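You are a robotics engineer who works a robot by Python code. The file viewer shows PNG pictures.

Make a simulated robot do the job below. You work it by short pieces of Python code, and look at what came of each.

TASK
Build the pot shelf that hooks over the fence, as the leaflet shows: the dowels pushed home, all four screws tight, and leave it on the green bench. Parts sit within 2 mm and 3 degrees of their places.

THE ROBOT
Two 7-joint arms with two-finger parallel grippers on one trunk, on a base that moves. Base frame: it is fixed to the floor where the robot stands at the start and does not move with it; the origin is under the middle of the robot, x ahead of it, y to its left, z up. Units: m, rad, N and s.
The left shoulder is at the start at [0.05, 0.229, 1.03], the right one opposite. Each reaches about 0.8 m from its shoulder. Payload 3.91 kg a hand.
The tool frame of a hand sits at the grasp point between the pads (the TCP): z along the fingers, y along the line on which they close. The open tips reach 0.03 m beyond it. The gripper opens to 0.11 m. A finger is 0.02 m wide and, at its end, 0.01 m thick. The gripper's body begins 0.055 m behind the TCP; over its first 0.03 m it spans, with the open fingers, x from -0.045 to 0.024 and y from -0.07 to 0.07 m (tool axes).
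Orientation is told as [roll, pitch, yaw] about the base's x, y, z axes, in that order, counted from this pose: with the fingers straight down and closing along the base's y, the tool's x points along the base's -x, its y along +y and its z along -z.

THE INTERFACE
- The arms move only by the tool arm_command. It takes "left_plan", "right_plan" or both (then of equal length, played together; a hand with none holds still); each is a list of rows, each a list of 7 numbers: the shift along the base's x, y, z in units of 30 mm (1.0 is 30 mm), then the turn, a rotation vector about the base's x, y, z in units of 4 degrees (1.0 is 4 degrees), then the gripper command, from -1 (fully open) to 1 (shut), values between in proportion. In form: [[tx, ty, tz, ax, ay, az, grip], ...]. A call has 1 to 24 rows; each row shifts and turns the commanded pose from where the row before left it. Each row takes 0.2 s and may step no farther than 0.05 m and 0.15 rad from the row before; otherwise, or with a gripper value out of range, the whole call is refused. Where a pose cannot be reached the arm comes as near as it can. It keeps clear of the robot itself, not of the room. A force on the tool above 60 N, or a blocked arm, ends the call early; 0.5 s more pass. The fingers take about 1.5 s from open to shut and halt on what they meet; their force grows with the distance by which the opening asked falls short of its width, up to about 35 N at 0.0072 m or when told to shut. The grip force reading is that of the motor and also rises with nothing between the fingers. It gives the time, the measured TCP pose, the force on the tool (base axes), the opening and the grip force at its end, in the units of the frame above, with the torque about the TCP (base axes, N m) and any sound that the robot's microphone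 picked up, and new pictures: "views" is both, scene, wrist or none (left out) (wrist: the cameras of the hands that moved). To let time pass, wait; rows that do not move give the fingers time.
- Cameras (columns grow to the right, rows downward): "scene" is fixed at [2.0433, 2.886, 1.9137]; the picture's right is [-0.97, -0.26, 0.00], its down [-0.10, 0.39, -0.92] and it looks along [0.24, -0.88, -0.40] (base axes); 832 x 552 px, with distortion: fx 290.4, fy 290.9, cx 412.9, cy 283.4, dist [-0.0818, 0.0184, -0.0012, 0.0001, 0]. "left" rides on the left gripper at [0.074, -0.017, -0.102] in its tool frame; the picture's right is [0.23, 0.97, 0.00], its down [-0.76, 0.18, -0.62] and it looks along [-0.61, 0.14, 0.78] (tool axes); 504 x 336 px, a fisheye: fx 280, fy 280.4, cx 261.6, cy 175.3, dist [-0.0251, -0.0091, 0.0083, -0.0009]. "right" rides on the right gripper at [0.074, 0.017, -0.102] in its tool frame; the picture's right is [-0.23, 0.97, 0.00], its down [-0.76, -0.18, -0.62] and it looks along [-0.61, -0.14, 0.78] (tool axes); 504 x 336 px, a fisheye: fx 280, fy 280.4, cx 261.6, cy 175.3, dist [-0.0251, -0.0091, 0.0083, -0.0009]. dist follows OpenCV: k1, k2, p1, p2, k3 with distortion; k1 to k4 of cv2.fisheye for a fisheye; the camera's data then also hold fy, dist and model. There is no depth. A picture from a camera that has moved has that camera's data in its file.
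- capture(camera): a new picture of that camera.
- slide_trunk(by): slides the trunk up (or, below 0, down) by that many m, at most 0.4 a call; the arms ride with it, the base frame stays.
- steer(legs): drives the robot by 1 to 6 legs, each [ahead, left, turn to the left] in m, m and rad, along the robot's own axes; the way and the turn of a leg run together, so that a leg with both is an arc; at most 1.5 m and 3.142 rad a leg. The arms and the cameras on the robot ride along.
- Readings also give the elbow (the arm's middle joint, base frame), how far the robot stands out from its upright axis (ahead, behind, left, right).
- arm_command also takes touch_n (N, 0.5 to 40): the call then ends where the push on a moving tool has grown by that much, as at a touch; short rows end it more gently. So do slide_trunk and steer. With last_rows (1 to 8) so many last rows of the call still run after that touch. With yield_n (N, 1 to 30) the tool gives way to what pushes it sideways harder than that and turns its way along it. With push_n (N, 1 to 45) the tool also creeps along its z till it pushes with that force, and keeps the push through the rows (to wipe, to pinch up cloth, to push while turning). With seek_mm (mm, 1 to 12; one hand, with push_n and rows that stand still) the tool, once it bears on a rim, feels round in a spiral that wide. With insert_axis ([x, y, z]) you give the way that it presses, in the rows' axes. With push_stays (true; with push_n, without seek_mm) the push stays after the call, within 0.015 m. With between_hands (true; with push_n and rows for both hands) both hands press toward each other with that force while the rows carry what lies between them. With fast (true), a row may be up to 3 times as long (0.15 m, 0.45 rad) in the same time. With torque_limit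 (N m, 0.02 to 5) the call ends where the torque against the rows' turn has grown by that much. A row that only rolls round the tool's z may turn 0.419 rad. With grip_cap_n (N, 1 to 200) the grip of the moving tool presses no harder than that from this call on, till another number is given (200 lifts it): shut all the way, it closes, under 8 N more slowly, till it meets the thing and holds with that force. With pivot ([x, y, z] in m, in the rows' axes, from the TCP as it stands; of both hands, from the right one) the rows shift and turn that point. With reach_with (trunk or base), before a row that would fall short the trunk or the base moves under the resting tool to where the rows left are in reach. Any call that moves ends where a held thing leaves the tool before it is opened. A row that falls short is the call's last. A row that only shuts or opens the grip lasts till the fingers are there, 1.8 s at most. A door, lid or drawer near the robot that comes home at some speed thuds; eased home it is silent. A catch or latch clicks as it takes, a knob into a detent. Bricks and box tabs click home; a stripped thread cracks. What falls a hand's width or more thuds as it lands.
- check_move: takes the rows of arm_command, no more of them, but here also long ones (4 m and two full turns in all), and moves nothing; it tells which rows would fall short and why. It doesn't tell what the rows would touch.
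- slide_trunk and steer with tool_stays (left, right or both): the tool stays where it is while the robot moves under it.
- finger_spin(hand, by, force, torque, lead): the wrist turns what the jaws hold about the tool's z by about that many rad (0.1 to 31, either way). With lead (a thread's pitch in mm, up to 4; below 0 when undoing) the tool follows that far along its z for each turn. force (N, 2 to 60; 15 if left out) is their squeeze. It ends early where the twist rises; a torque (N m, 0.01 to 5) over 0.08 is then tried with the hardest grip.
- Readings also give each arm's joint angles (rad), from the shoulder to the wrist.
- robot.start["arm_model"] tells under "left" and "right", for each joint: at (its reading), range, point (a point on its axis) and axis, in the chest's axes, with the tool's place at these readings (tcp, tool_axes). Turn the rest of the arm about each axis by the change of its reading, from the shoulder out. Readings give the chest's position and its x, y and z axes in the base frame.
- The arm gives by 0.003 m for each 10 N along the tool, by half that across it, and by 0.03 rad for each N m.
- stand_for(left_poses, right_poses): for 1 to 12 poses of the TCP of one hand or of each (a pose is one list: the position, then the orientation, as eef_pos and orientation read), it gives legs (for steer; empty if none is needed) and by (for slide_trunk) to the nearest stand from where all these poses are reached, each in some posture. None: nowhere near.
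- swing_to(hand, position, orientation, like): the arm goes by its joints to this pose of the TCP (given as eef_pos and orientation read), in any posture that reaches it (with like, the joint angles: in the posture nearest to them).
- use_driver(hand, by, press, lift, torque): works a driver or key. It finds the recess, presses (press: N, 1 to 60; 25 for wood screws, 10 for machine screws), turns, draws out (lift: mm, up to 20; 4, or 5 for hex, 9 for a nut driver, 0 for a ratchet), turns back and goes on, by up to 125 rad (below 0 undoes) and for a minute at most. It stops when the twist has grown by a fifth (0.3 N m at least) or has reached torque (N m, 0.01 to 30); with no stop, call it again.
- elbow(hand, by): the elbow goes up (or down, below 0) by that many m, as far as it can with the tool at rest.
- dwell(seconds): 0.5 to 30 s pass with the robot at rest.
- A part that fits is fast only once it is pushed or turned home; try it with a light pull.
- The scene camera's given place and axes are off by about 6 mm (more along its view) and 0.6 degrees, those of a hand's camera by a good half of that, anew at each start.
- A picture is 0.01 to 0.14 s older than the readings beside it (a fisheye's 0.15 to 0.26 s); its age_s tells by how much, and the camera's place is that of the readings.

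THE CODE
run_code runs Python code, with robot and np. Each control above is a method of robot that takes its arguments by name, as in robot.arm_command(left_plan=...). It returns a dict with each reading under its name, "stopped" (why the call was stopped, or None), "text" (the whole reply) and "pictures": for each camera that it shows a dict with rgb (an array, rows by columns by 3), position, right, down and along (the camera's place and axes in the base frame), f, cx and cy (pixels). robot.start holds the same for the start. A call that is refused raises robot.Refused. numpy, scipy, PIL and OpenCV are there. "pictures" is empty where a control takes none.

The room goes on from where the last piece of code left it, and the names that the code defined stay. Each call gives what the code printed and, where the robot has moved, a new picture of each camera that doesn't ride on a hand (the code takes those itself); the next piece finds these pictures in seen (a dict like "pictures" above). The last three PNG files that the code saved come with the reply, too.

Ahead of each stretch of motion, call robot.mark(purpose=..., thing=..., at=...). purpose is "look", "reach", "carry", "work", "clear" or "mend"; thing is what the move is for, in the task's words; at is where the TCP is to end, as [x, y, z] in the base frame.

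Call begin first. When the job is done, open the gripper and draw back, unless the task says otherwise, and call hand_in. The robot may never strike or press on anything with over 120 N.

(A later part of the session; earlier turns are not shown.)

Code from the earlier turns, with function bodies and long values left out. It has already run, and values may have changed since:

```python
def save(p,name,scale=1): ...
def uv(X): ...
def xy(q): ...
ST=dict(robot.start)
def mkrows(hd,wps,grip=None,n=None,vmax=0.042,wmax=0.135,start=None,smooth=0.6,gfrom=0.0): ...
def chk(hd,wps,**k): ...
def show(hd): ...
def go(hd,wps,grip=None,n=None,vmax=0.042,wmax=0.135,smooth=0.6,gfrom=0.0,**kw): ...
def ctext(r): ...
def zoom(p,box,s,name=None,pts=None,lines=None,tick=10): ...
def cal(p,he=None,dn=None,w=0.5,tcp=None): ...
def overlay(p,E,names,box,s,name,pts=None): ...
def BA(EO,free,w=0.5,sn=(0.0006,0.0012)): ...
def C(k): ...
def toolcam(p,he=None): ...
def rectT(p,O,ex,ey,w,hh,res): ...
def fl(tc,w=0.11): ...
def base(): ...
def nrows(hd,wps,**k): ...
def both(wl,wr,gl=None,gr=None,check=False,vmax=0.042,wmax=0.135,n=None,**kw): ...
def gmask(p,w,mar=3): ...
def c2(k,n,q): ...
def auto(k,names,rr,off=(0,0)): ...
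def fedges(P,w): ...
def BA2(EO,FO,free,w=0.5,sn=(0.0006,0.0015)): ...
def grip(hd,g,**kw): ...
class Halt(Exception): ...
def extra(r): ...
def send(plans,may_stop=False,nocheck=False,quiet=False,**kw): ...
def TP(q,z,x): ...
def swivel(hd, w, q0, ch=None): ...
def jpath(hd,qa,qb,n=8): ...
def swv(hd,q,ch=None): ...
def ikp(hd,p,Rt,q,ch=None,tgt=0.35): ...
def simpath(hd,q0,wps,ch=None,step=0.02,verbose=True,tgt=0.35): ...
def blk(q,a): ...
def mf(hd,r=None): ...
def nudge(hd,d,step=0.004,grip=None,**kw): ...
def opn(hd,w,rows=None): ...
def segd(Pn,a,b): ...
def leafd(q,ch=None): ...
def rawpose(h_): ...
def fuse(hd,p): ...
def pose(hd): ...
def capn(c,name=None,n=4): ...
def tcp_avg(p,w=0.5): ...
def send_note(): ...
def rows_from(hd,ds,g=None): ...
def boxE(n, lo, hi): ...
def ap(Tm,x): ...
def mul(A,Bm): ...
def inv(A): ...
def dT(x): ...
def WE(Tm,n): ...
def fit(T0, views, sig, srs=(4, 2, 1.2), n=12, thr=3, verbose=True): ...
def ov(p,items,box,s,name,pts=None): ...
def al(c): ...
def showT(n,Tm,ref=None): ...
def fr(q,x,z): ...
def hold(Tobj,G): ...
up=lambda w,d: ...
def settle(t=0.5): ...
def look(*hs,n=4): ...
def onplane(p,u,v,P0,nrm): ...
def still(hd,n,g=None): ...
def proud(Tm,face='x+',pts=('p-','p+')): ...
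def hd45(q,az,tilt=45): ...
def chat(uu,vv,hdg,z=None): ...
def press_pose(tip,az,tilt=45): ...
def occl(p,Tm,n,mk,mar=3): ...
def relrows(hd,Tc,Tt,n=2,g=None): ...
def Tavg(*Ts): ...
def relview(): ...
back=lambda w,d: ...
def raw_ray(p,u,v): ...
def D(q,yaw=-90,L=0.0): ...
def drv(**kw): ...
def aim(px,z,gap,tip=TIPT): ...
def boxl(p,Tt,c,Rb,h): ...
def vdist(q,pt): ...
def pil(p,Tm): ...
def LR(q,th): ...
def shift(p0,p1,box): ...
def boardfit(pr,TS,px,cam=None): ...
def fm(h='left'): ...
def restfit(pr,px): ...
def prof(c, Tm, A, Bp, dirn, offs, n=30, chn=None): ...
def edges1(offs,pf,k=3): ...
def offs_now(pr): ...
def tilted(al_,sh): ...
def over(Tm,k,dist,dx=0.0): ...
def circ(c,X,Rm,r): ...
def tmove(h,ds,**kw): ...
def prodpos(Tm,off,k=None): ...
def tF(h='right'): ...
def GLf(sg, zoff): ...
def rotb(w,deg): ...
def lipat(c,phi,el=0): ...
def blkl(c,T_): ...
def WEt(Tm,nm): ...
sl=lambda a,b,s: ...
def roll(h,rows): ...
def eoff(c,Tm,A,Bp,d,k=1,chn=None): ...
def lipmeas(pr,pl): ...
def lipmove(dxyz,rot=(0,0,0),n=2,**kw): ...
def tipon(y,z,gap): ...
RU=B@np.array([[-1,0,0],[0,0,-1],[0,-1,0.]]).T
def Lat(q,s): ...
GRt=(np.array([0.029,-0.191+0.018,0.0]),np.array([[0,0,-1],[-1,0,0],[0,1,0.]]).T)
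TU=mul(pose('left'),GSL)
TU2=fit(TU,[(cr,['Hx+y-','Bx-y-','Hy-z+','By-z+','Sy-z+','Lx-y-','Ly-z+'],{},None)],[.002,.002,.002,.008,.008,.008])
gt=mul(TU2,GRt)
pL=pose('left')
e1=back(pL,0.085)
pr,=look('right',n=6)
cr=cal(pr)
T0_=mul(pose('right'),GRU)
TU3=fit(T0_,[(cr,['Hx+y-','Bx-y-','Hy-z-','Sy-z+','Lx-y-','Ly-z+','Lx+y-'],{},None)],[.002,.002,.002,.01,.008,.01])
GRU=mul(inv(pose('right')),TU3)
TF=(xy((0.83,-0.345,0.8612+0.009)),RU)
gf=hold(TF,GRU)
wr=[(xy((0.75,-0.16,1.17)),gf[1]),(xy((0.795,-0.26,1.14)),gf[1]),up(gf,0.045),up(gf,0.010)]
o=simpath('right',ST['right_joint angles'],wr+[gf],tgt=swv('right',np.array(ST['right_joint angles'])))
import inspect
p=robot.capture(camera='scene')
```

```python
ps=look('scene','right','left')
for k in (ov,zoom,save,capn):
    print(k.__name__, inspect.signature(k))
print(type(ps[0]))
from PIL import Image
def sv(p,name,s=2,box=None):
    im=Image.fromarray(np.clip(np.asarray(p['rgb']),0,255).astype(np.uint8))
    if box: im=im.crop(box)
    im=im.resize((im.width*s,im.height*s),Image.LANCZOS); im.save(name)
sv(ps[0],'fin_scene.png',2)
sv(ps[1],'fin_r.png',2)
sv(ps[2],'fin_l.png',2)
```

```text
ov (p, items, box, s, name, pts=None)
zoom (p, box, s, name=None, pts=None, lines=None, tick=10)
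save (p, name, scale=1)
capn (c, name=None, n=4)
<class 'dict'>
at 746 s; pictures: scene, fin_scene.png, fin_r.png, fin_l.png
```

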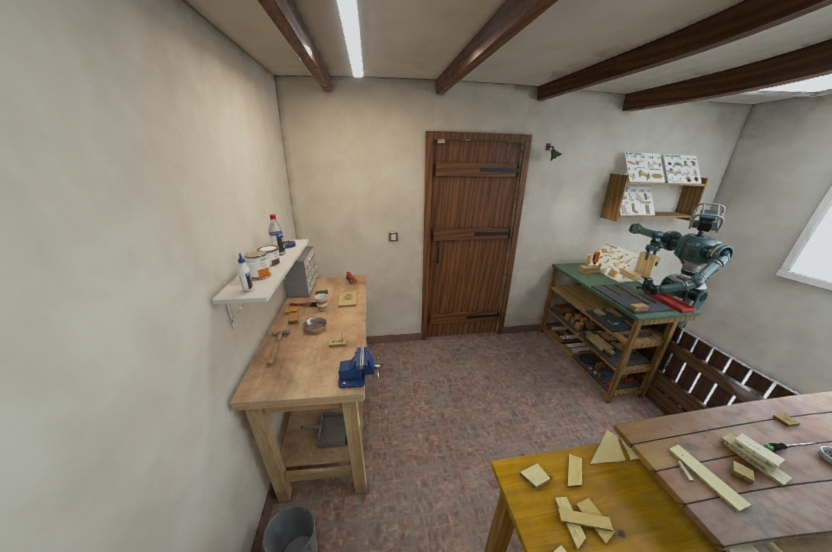

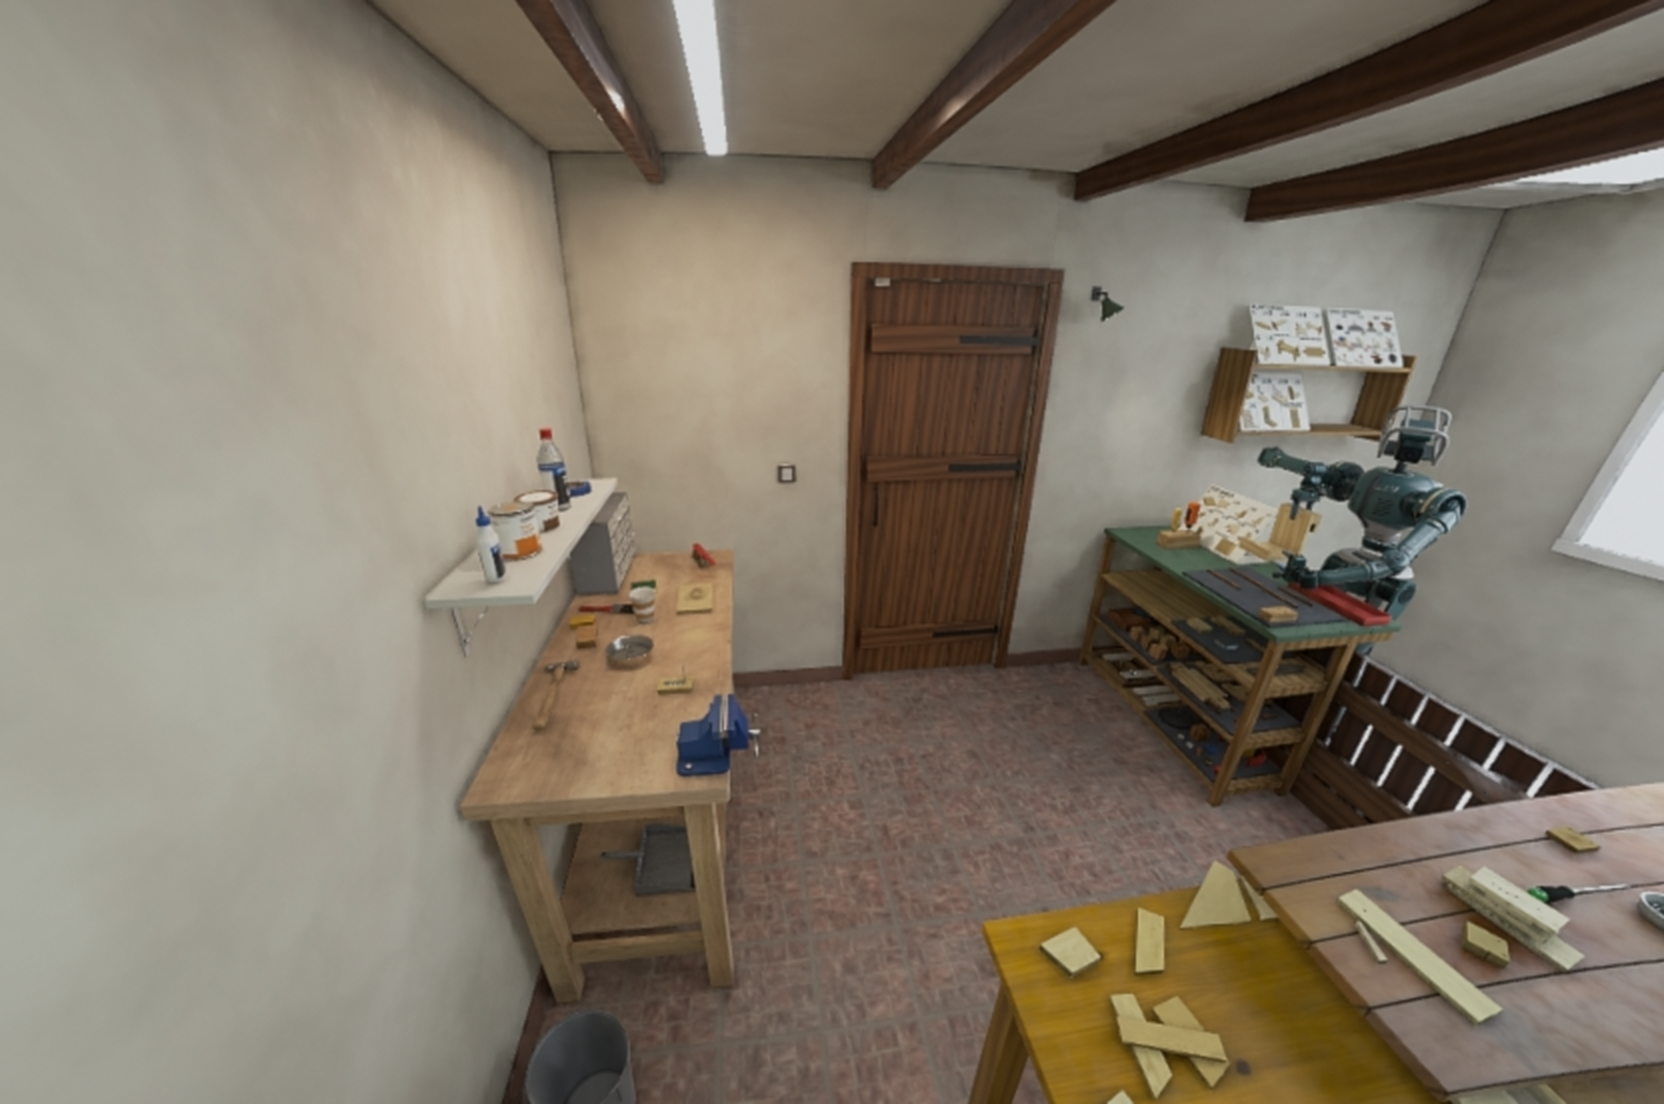

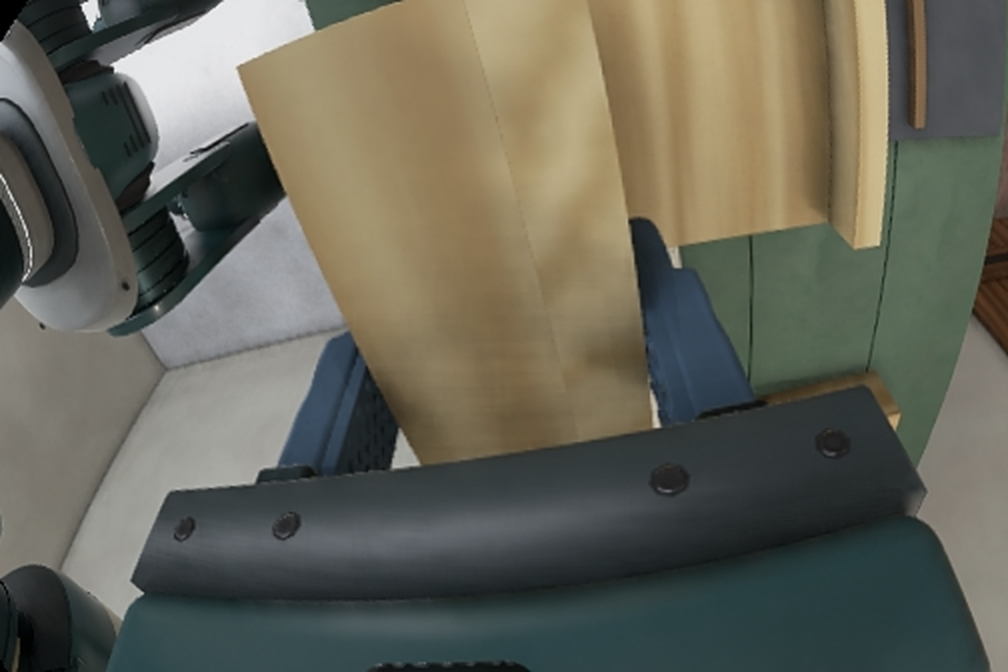

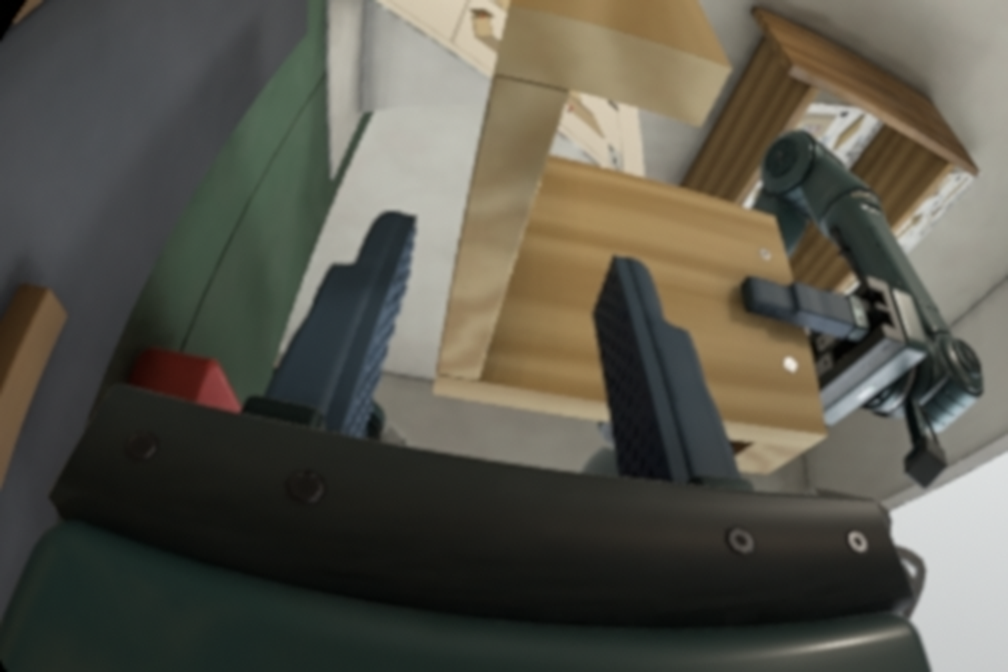

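```python
pl=pose('left')
wl=[back(pl,0.05),(xy(np.array([0.79,0.14,1.07])),pl[1])]
print([uv(w[0]).round(3) for w in wl],[uv(w[0]).round(3) for w in wr])
c=both(wl,wr,gl=-1,gr=None,check=True,vmax=0.032); print(c)
if 'every row is in reach' in c:
    robot.mark(purpose='carry',thing='finished pot shelf, to the green bench',at=[float(a) for a in gf[0]])
    r=both(wl,wr,gl=-1,gr=None,vmax=0.032)
ps=look('right','left')
sv(ps[0],'fin_r.png',2); sv(ps[1],'fin_l.png',2)
```

```text
[array([0.817, 0.03 , 0.994]), array([0.79, 0.14, 1.07])] [array([ 0.75, -0.16,  1.17]), array([ 0.795, -0.26 ,  1.14 ]), array([ 0.801, -0.343,  1.092]), array([ 0.801, -0.343,  1.057])]
every row is in reach
left uvz [0.7895 0.1409 1.0686] rpy(b) [ 90.4   -0.28 159.98] w 0.1102 gf 0.0 F [-0.6 -0.3 -0.6] M [ 0.01 -0.01 -0.01] elbow [0.562 0.355 1.12 ] q [ 0.93  0.64 -0.96  0.95 -0.53  1.74 -0.14]
right uvz [ 0.8005 -0.343   1.058 ] rpy(b) [ -0.23  -0.22 -90.05] w 0.0579 gf 34.9 F [-0.   0.2 -7.4] M [-0.    0.35 -0.01] elbow [ 0.555 -0.51   1.27 ] q [ 1.6   0.93 -1.67  1.58 -1.55  1.5  -0.91]
  err left [-0.5  0.9 -1.4] [ 0.    0.07 -0.09]
  err right [-0.8  0.2  1.3] [ 0.11  0.13 -0.13]
at 753 s; pictures: scene, fin_r.png, fin_l.png
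```

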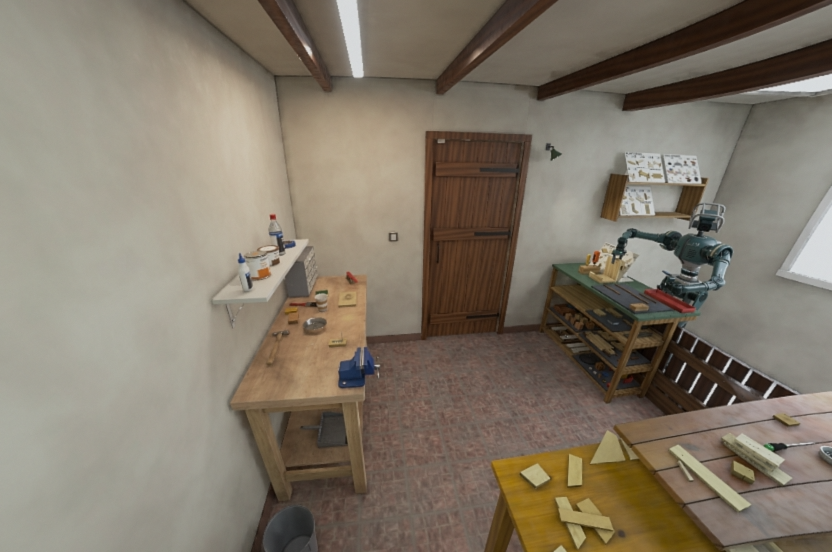

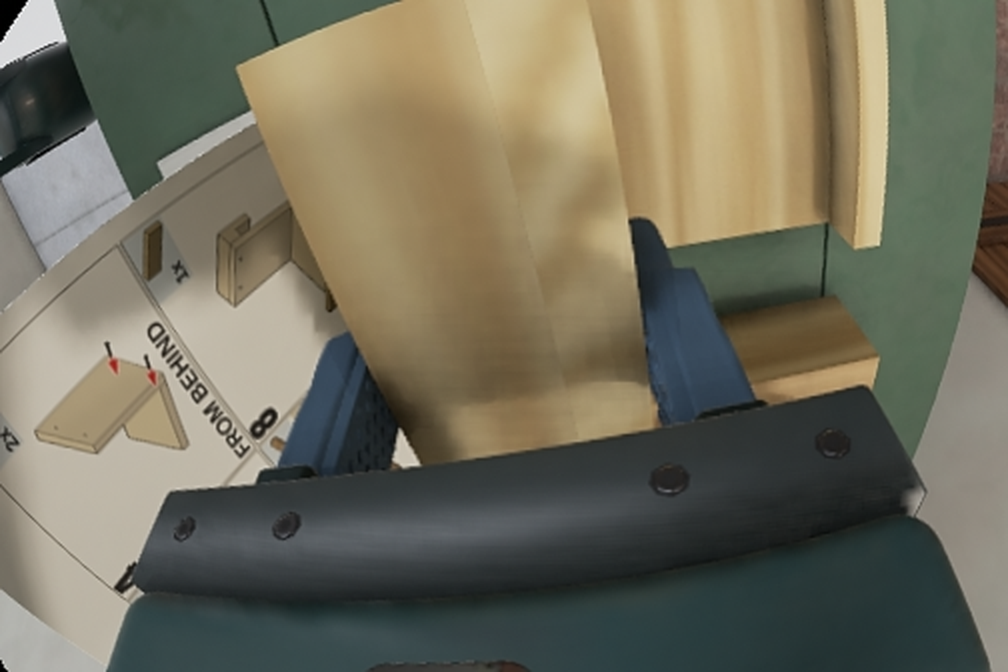

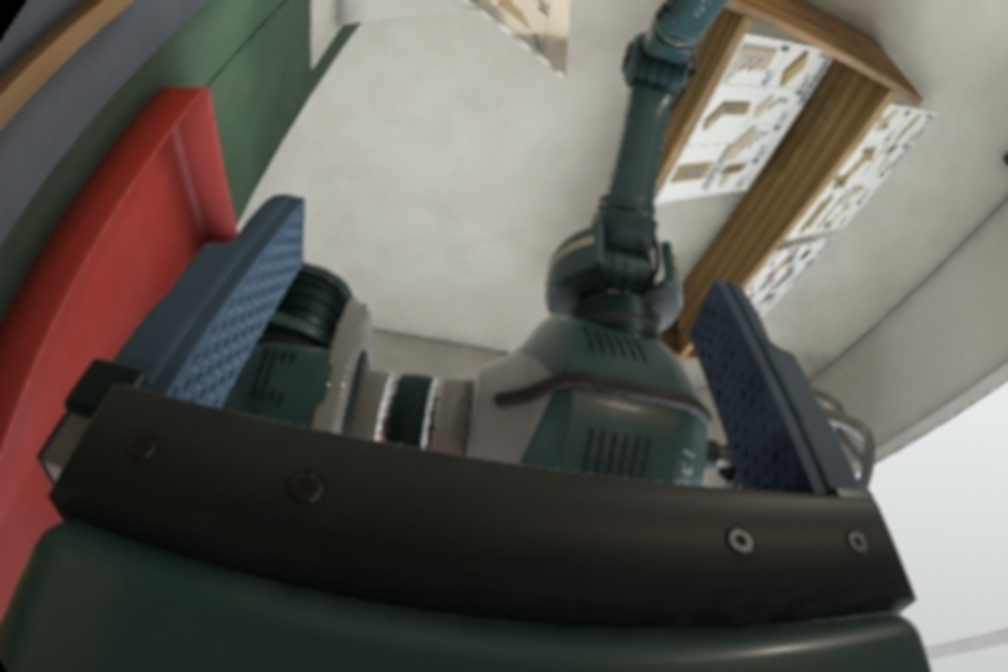

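```python
r=nudge('right',(0,0,-0.018),step=0.002,touch_n=5,may_stop=True)
print(r['text'][:900])
```

```text
NOTE: stopped in row 9 (right hand): the force on the tool changed by as much as was asked; the commanded pose now lies on the row's line, as far along as the tool got ["stopped in row 9 (right hand): the force on the tool changed by as much as was asked; the commanded pose now lies on the row's line, as far along as the tool got"]
right uvz [ 0.8017 -0.3425  1.0456] rpy(b) [  0.07  -0.42 -90.18] w 0.0579 gf 35.1 F [ 0.1 -0.6  0.6] M [-0.12  0.19 -0.04] elbow [ 0.554 -0.509  1.266] q [ 1.58  0.92 -1.68  1.58 -1.57  1.47 -0.9 ]
time_s: 757.5
left_eef_pos: [0.6717, 0.4383, 1.0685]
left_orientation: [1.577, -0.004, -3.088]
left_wrist_force: [-0.5, -0.3, -0.1]
left_moment: [-0.02, 0.0, -0.04]
left_width: 0.1102
left_finger_force: 0.1
left_joint angles: [0.932, 0.635, -0.956, 0.941, -0.536, 1.738, -0.14]
left_elbow: [0.3762, 0.5457, 1.1233]
right_eef_pos: [0.8717, -0.0015, 1.0455]
right_orientation: [0.001, -0.006, -1.172]
right_wrist_force: [0.3, -0.5, 0.6]
right_moment: [-0.19, 0.13, -0.04]
right_width: 0.0579
right_finger_force: 35.1
right_joint angles: [1.58, 0.922, -1.679, 1.58, -1.573, 1.473, -0.904]
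right_elbow: [0.7084, -0.2519, 1.2655]
right joints allow a turn about the tool's z of: [3.84, -2.094]
trunk travel left (down, up): [-0.486, 0.017]
robot x, y, heading: [0.293, 0.0736, 0.405]
stands out: [0.626, 0.295, 0.47, 0.528]
chest position: [0.2939, 0.0734, 1.2675]
chest axes: [[0.9181, 0.3964, 0.0001], [
at 758 s; pictures: scene
```

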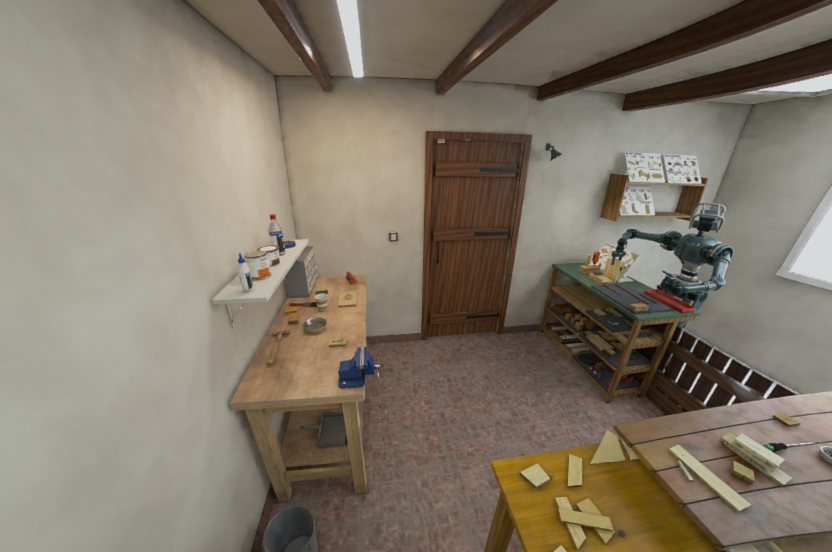

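```python
qe=np.array([0.76,-0.27,1.24])
robot.mark(purpose='clear',thing='finished pot shelf',at=[float(a) for a in xy(qe)])
r=opn('right',0.088); show('right')
ps=look('right'); sv(ps[0],'fin_r.png',2)
```

```text
right uvz [ 0.8015 -0.3423  1.0461] rpy(b) [  0.49  -0.22 -90.21] w 0.088 gf 0.1 F [-0.2 -0.3 -0.2] M [0.04 0.01 0.04] elbow [ 0.552 -0.509  1.267] q [ 1.58  0.93 -1.68  1.59 -1.58  1.47 -0.9 ]
at 759 s; pictures: scene, fin_r.png
```

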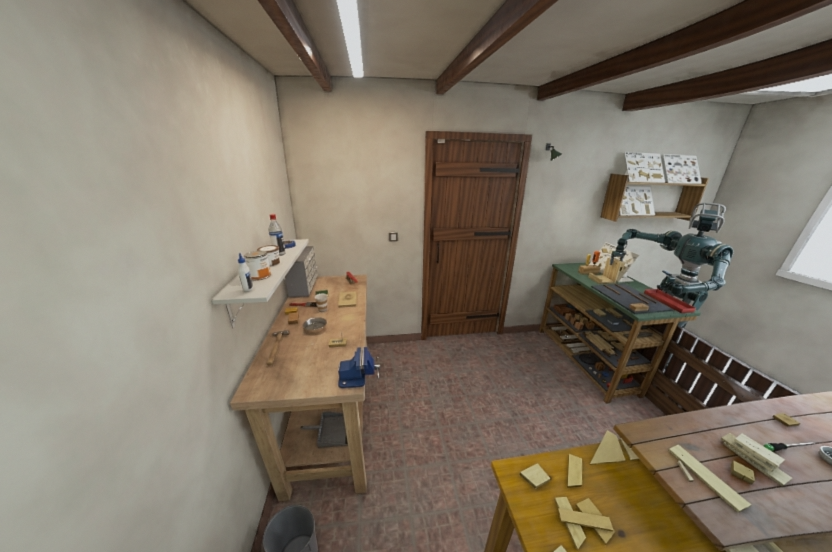

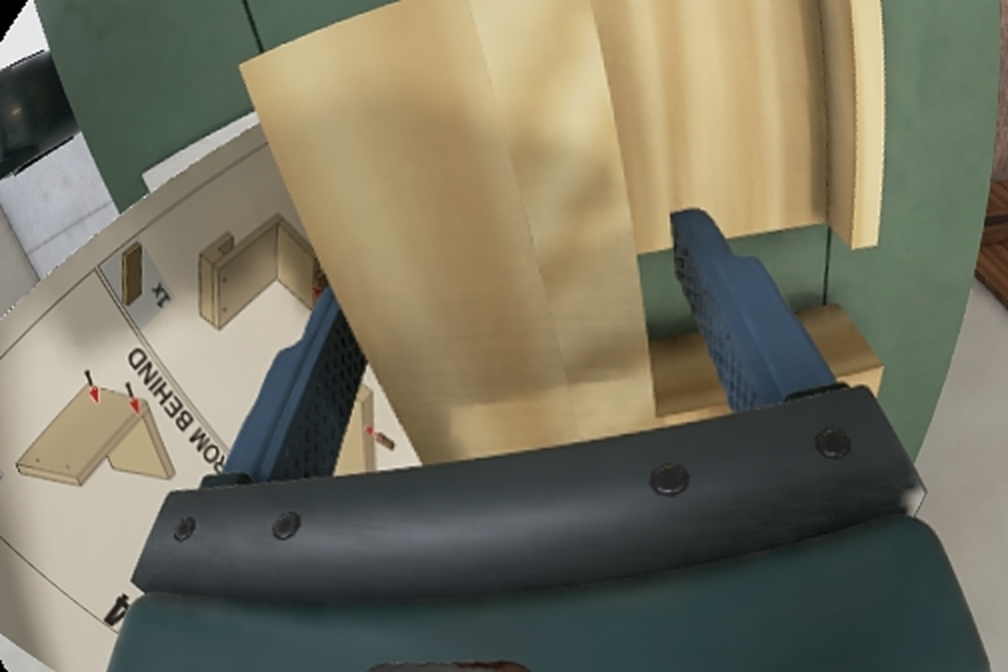

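```python
pr=pose('right')
qe=np.array([0.78,-0.20,1.21])
robot.mark(purpose='clear',thing='finished pot shelf',at=[float(a) for a in xy(qe)])
w=[up(pr,0.06),up(pr,0.115),(xy(qe),pr[1])]
rows=mkrows('right',w,grip=-1,vmax=0.035,gfrom=0.5)
c=robot.check_move(right_plan=rows)['text']; print(c)
if 'every row is in reach' in c:
    r=send({'right':rows})
ps=look('right','scene'); sv(ps[0],'fin_r.png',2); sv(ps[1],'fin_scene.png',6,box=(540,190,740,340))
```

```text
every row is in reach
right uvz [ 0.7794 -0.2003  1.2102] rpy(b) [  0.69  -0.2  -90.29] w 0.1099 gf 0.0 F [ 0.3  0.2 -0.1] M [ 0.03  0.01 -0.03] elbow [ 0.603 -0.437  1.337] q [ 1.85  0.62 -1.53  1.59 -1.35  1.76 -0.56]
at 762 s; pictures: scene, fin_r.png, fin_scene.png
```

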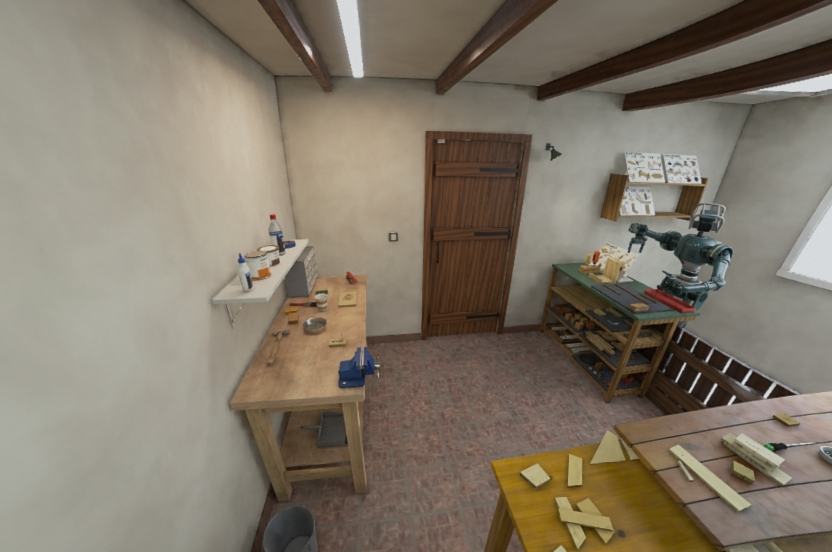

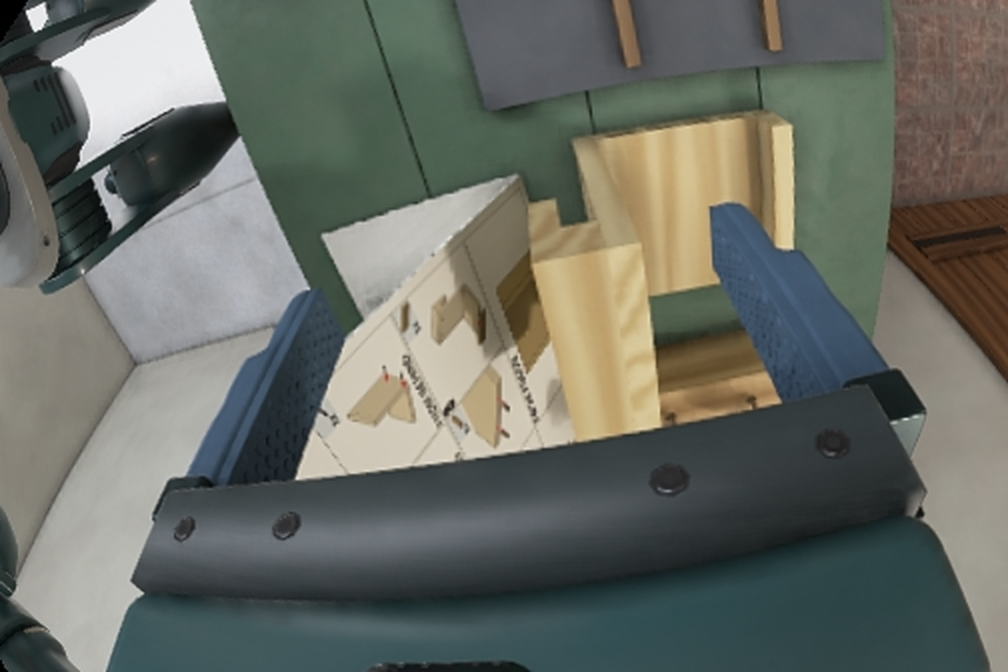

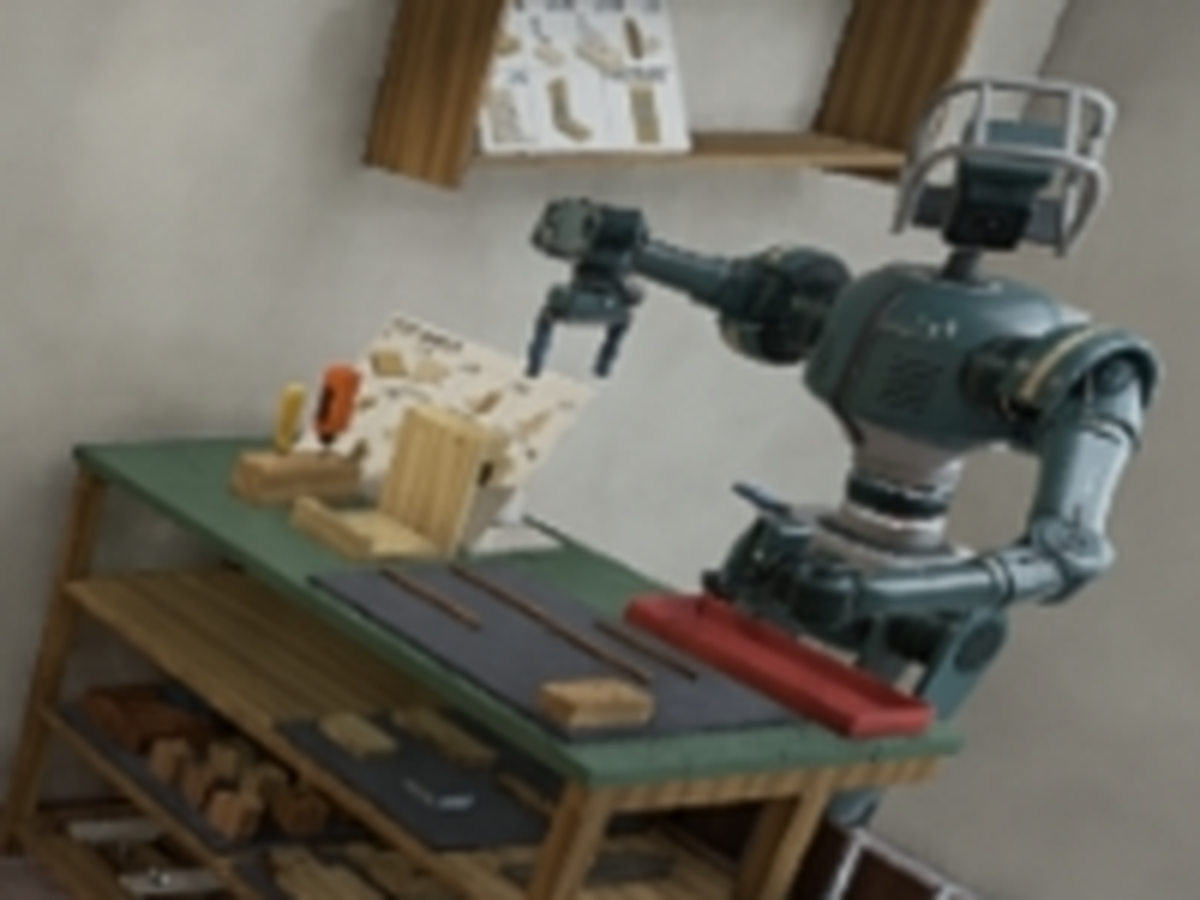

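```python
s0=robot.start['pictures']['scene']
box=(540,220,720,410)
a=Image.fromarray(np.asarray(s0['rgb']).astype(np.uint8)).crop(box).resize((900,950),Image.LANCZOS)
b=Image.fromarray(np.clip(np.asarray(ps[1]['rgb']),0,255).astype(np.uint8)).crop(box).resize((900,950),Image.LANCZOS)
c=Image.new('RGB',(1800,950)); c.paste(a,(0,0)); c.paste(b,(900,0)); c.save('cmp.png')
sv(ps[0],'fin_zoom.png',6,box=(240,40,420,230))
```

```text
at 762 s; pictures: cmp.png, fin_zoom.png
```

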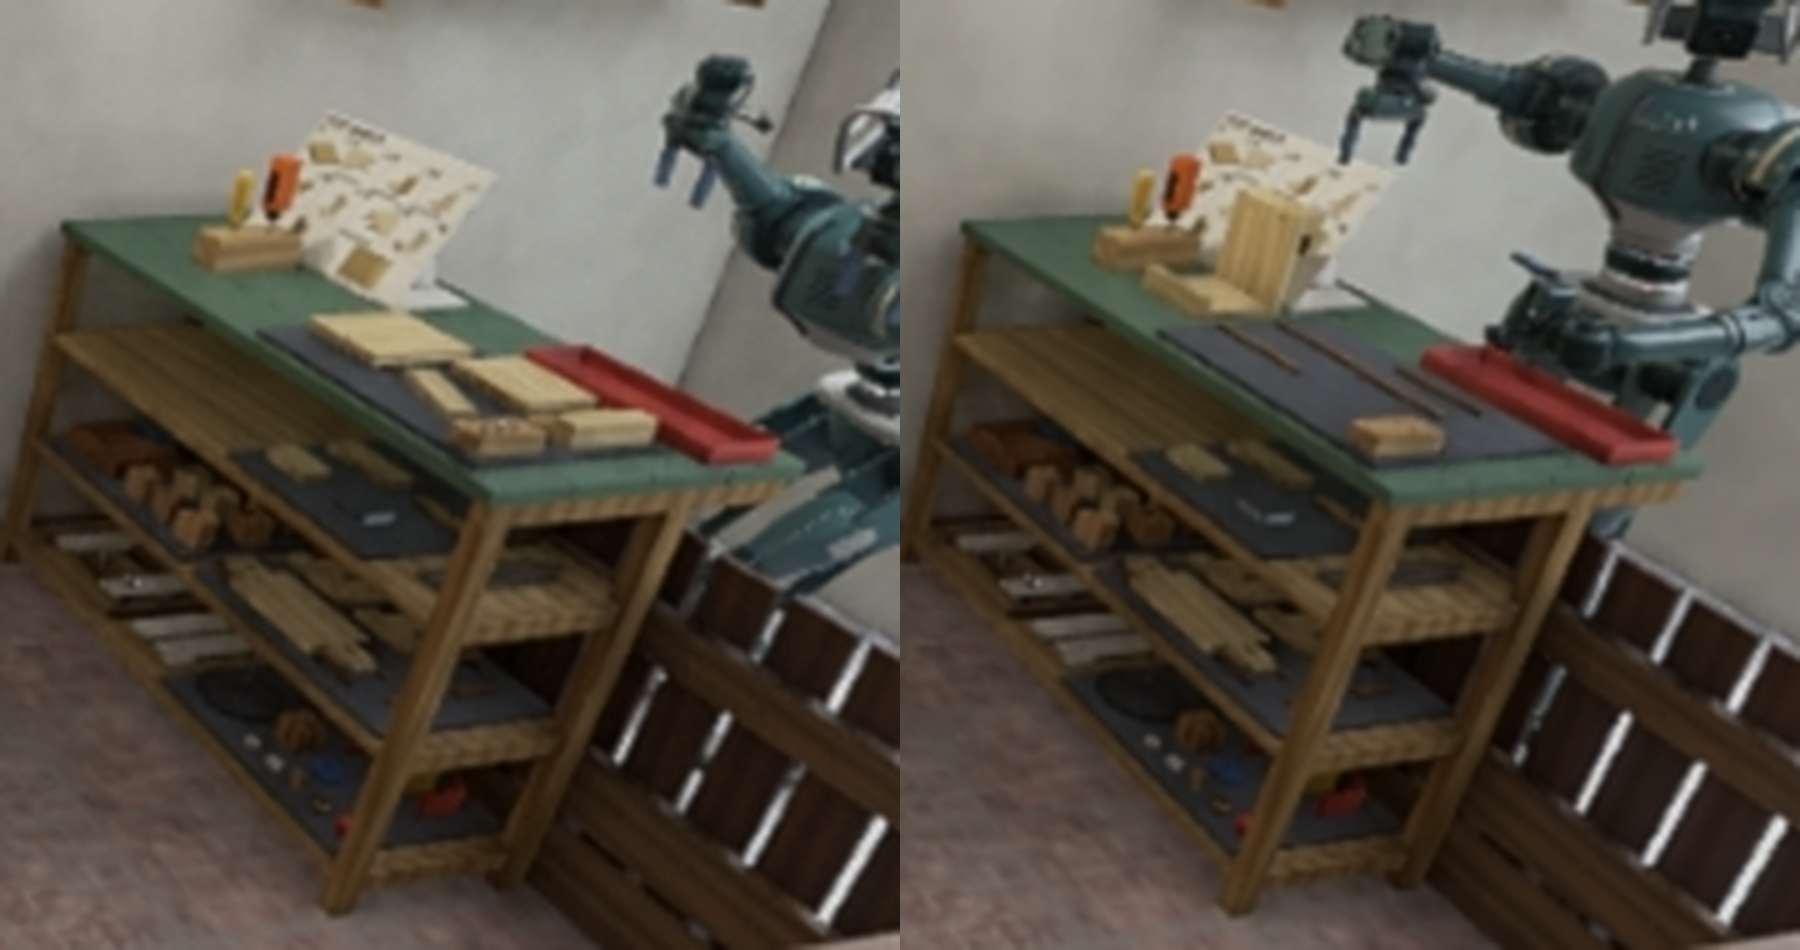

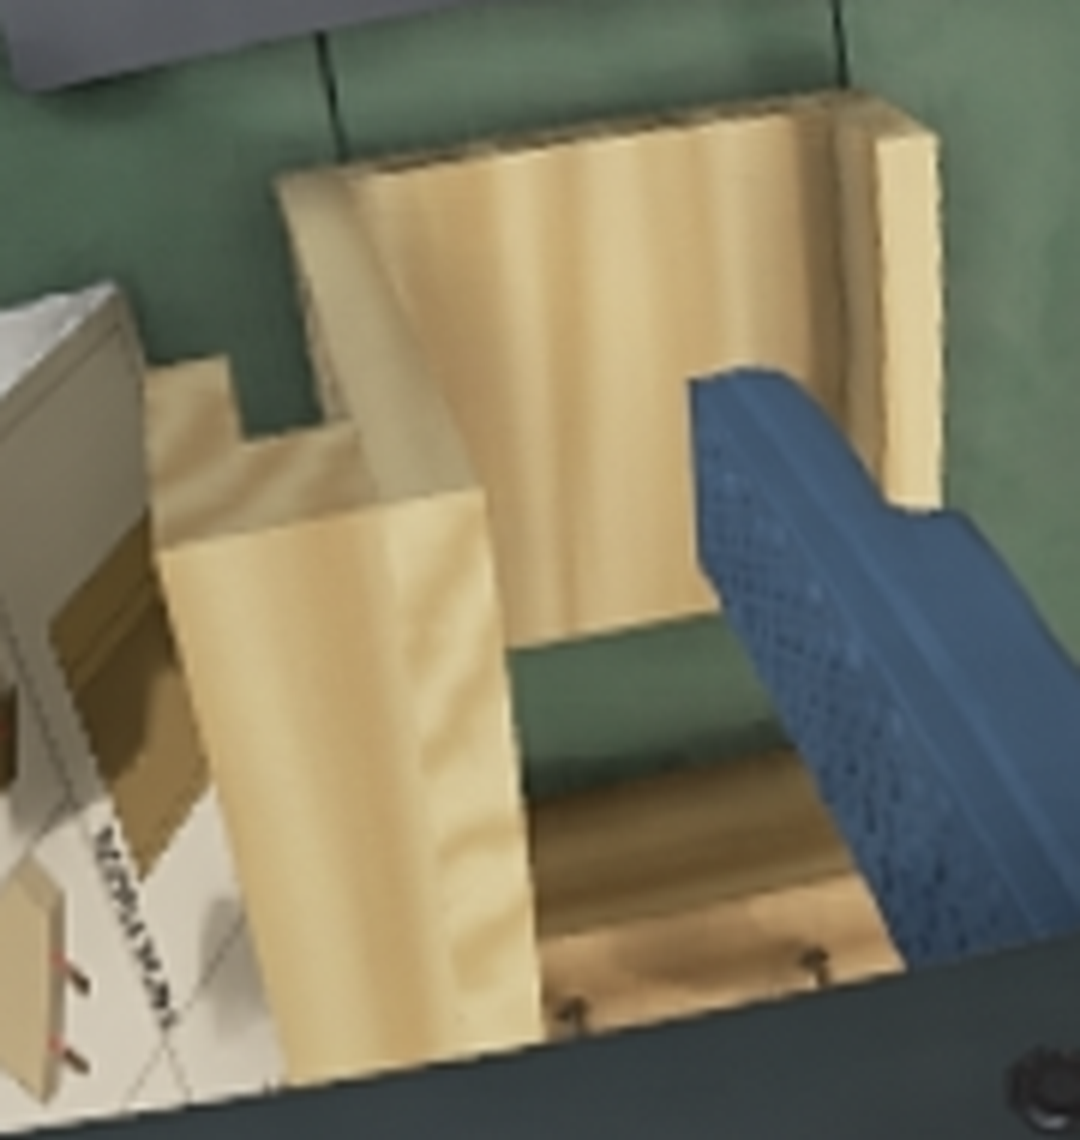

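Request:
hand_in()

```text
Handed in.
```

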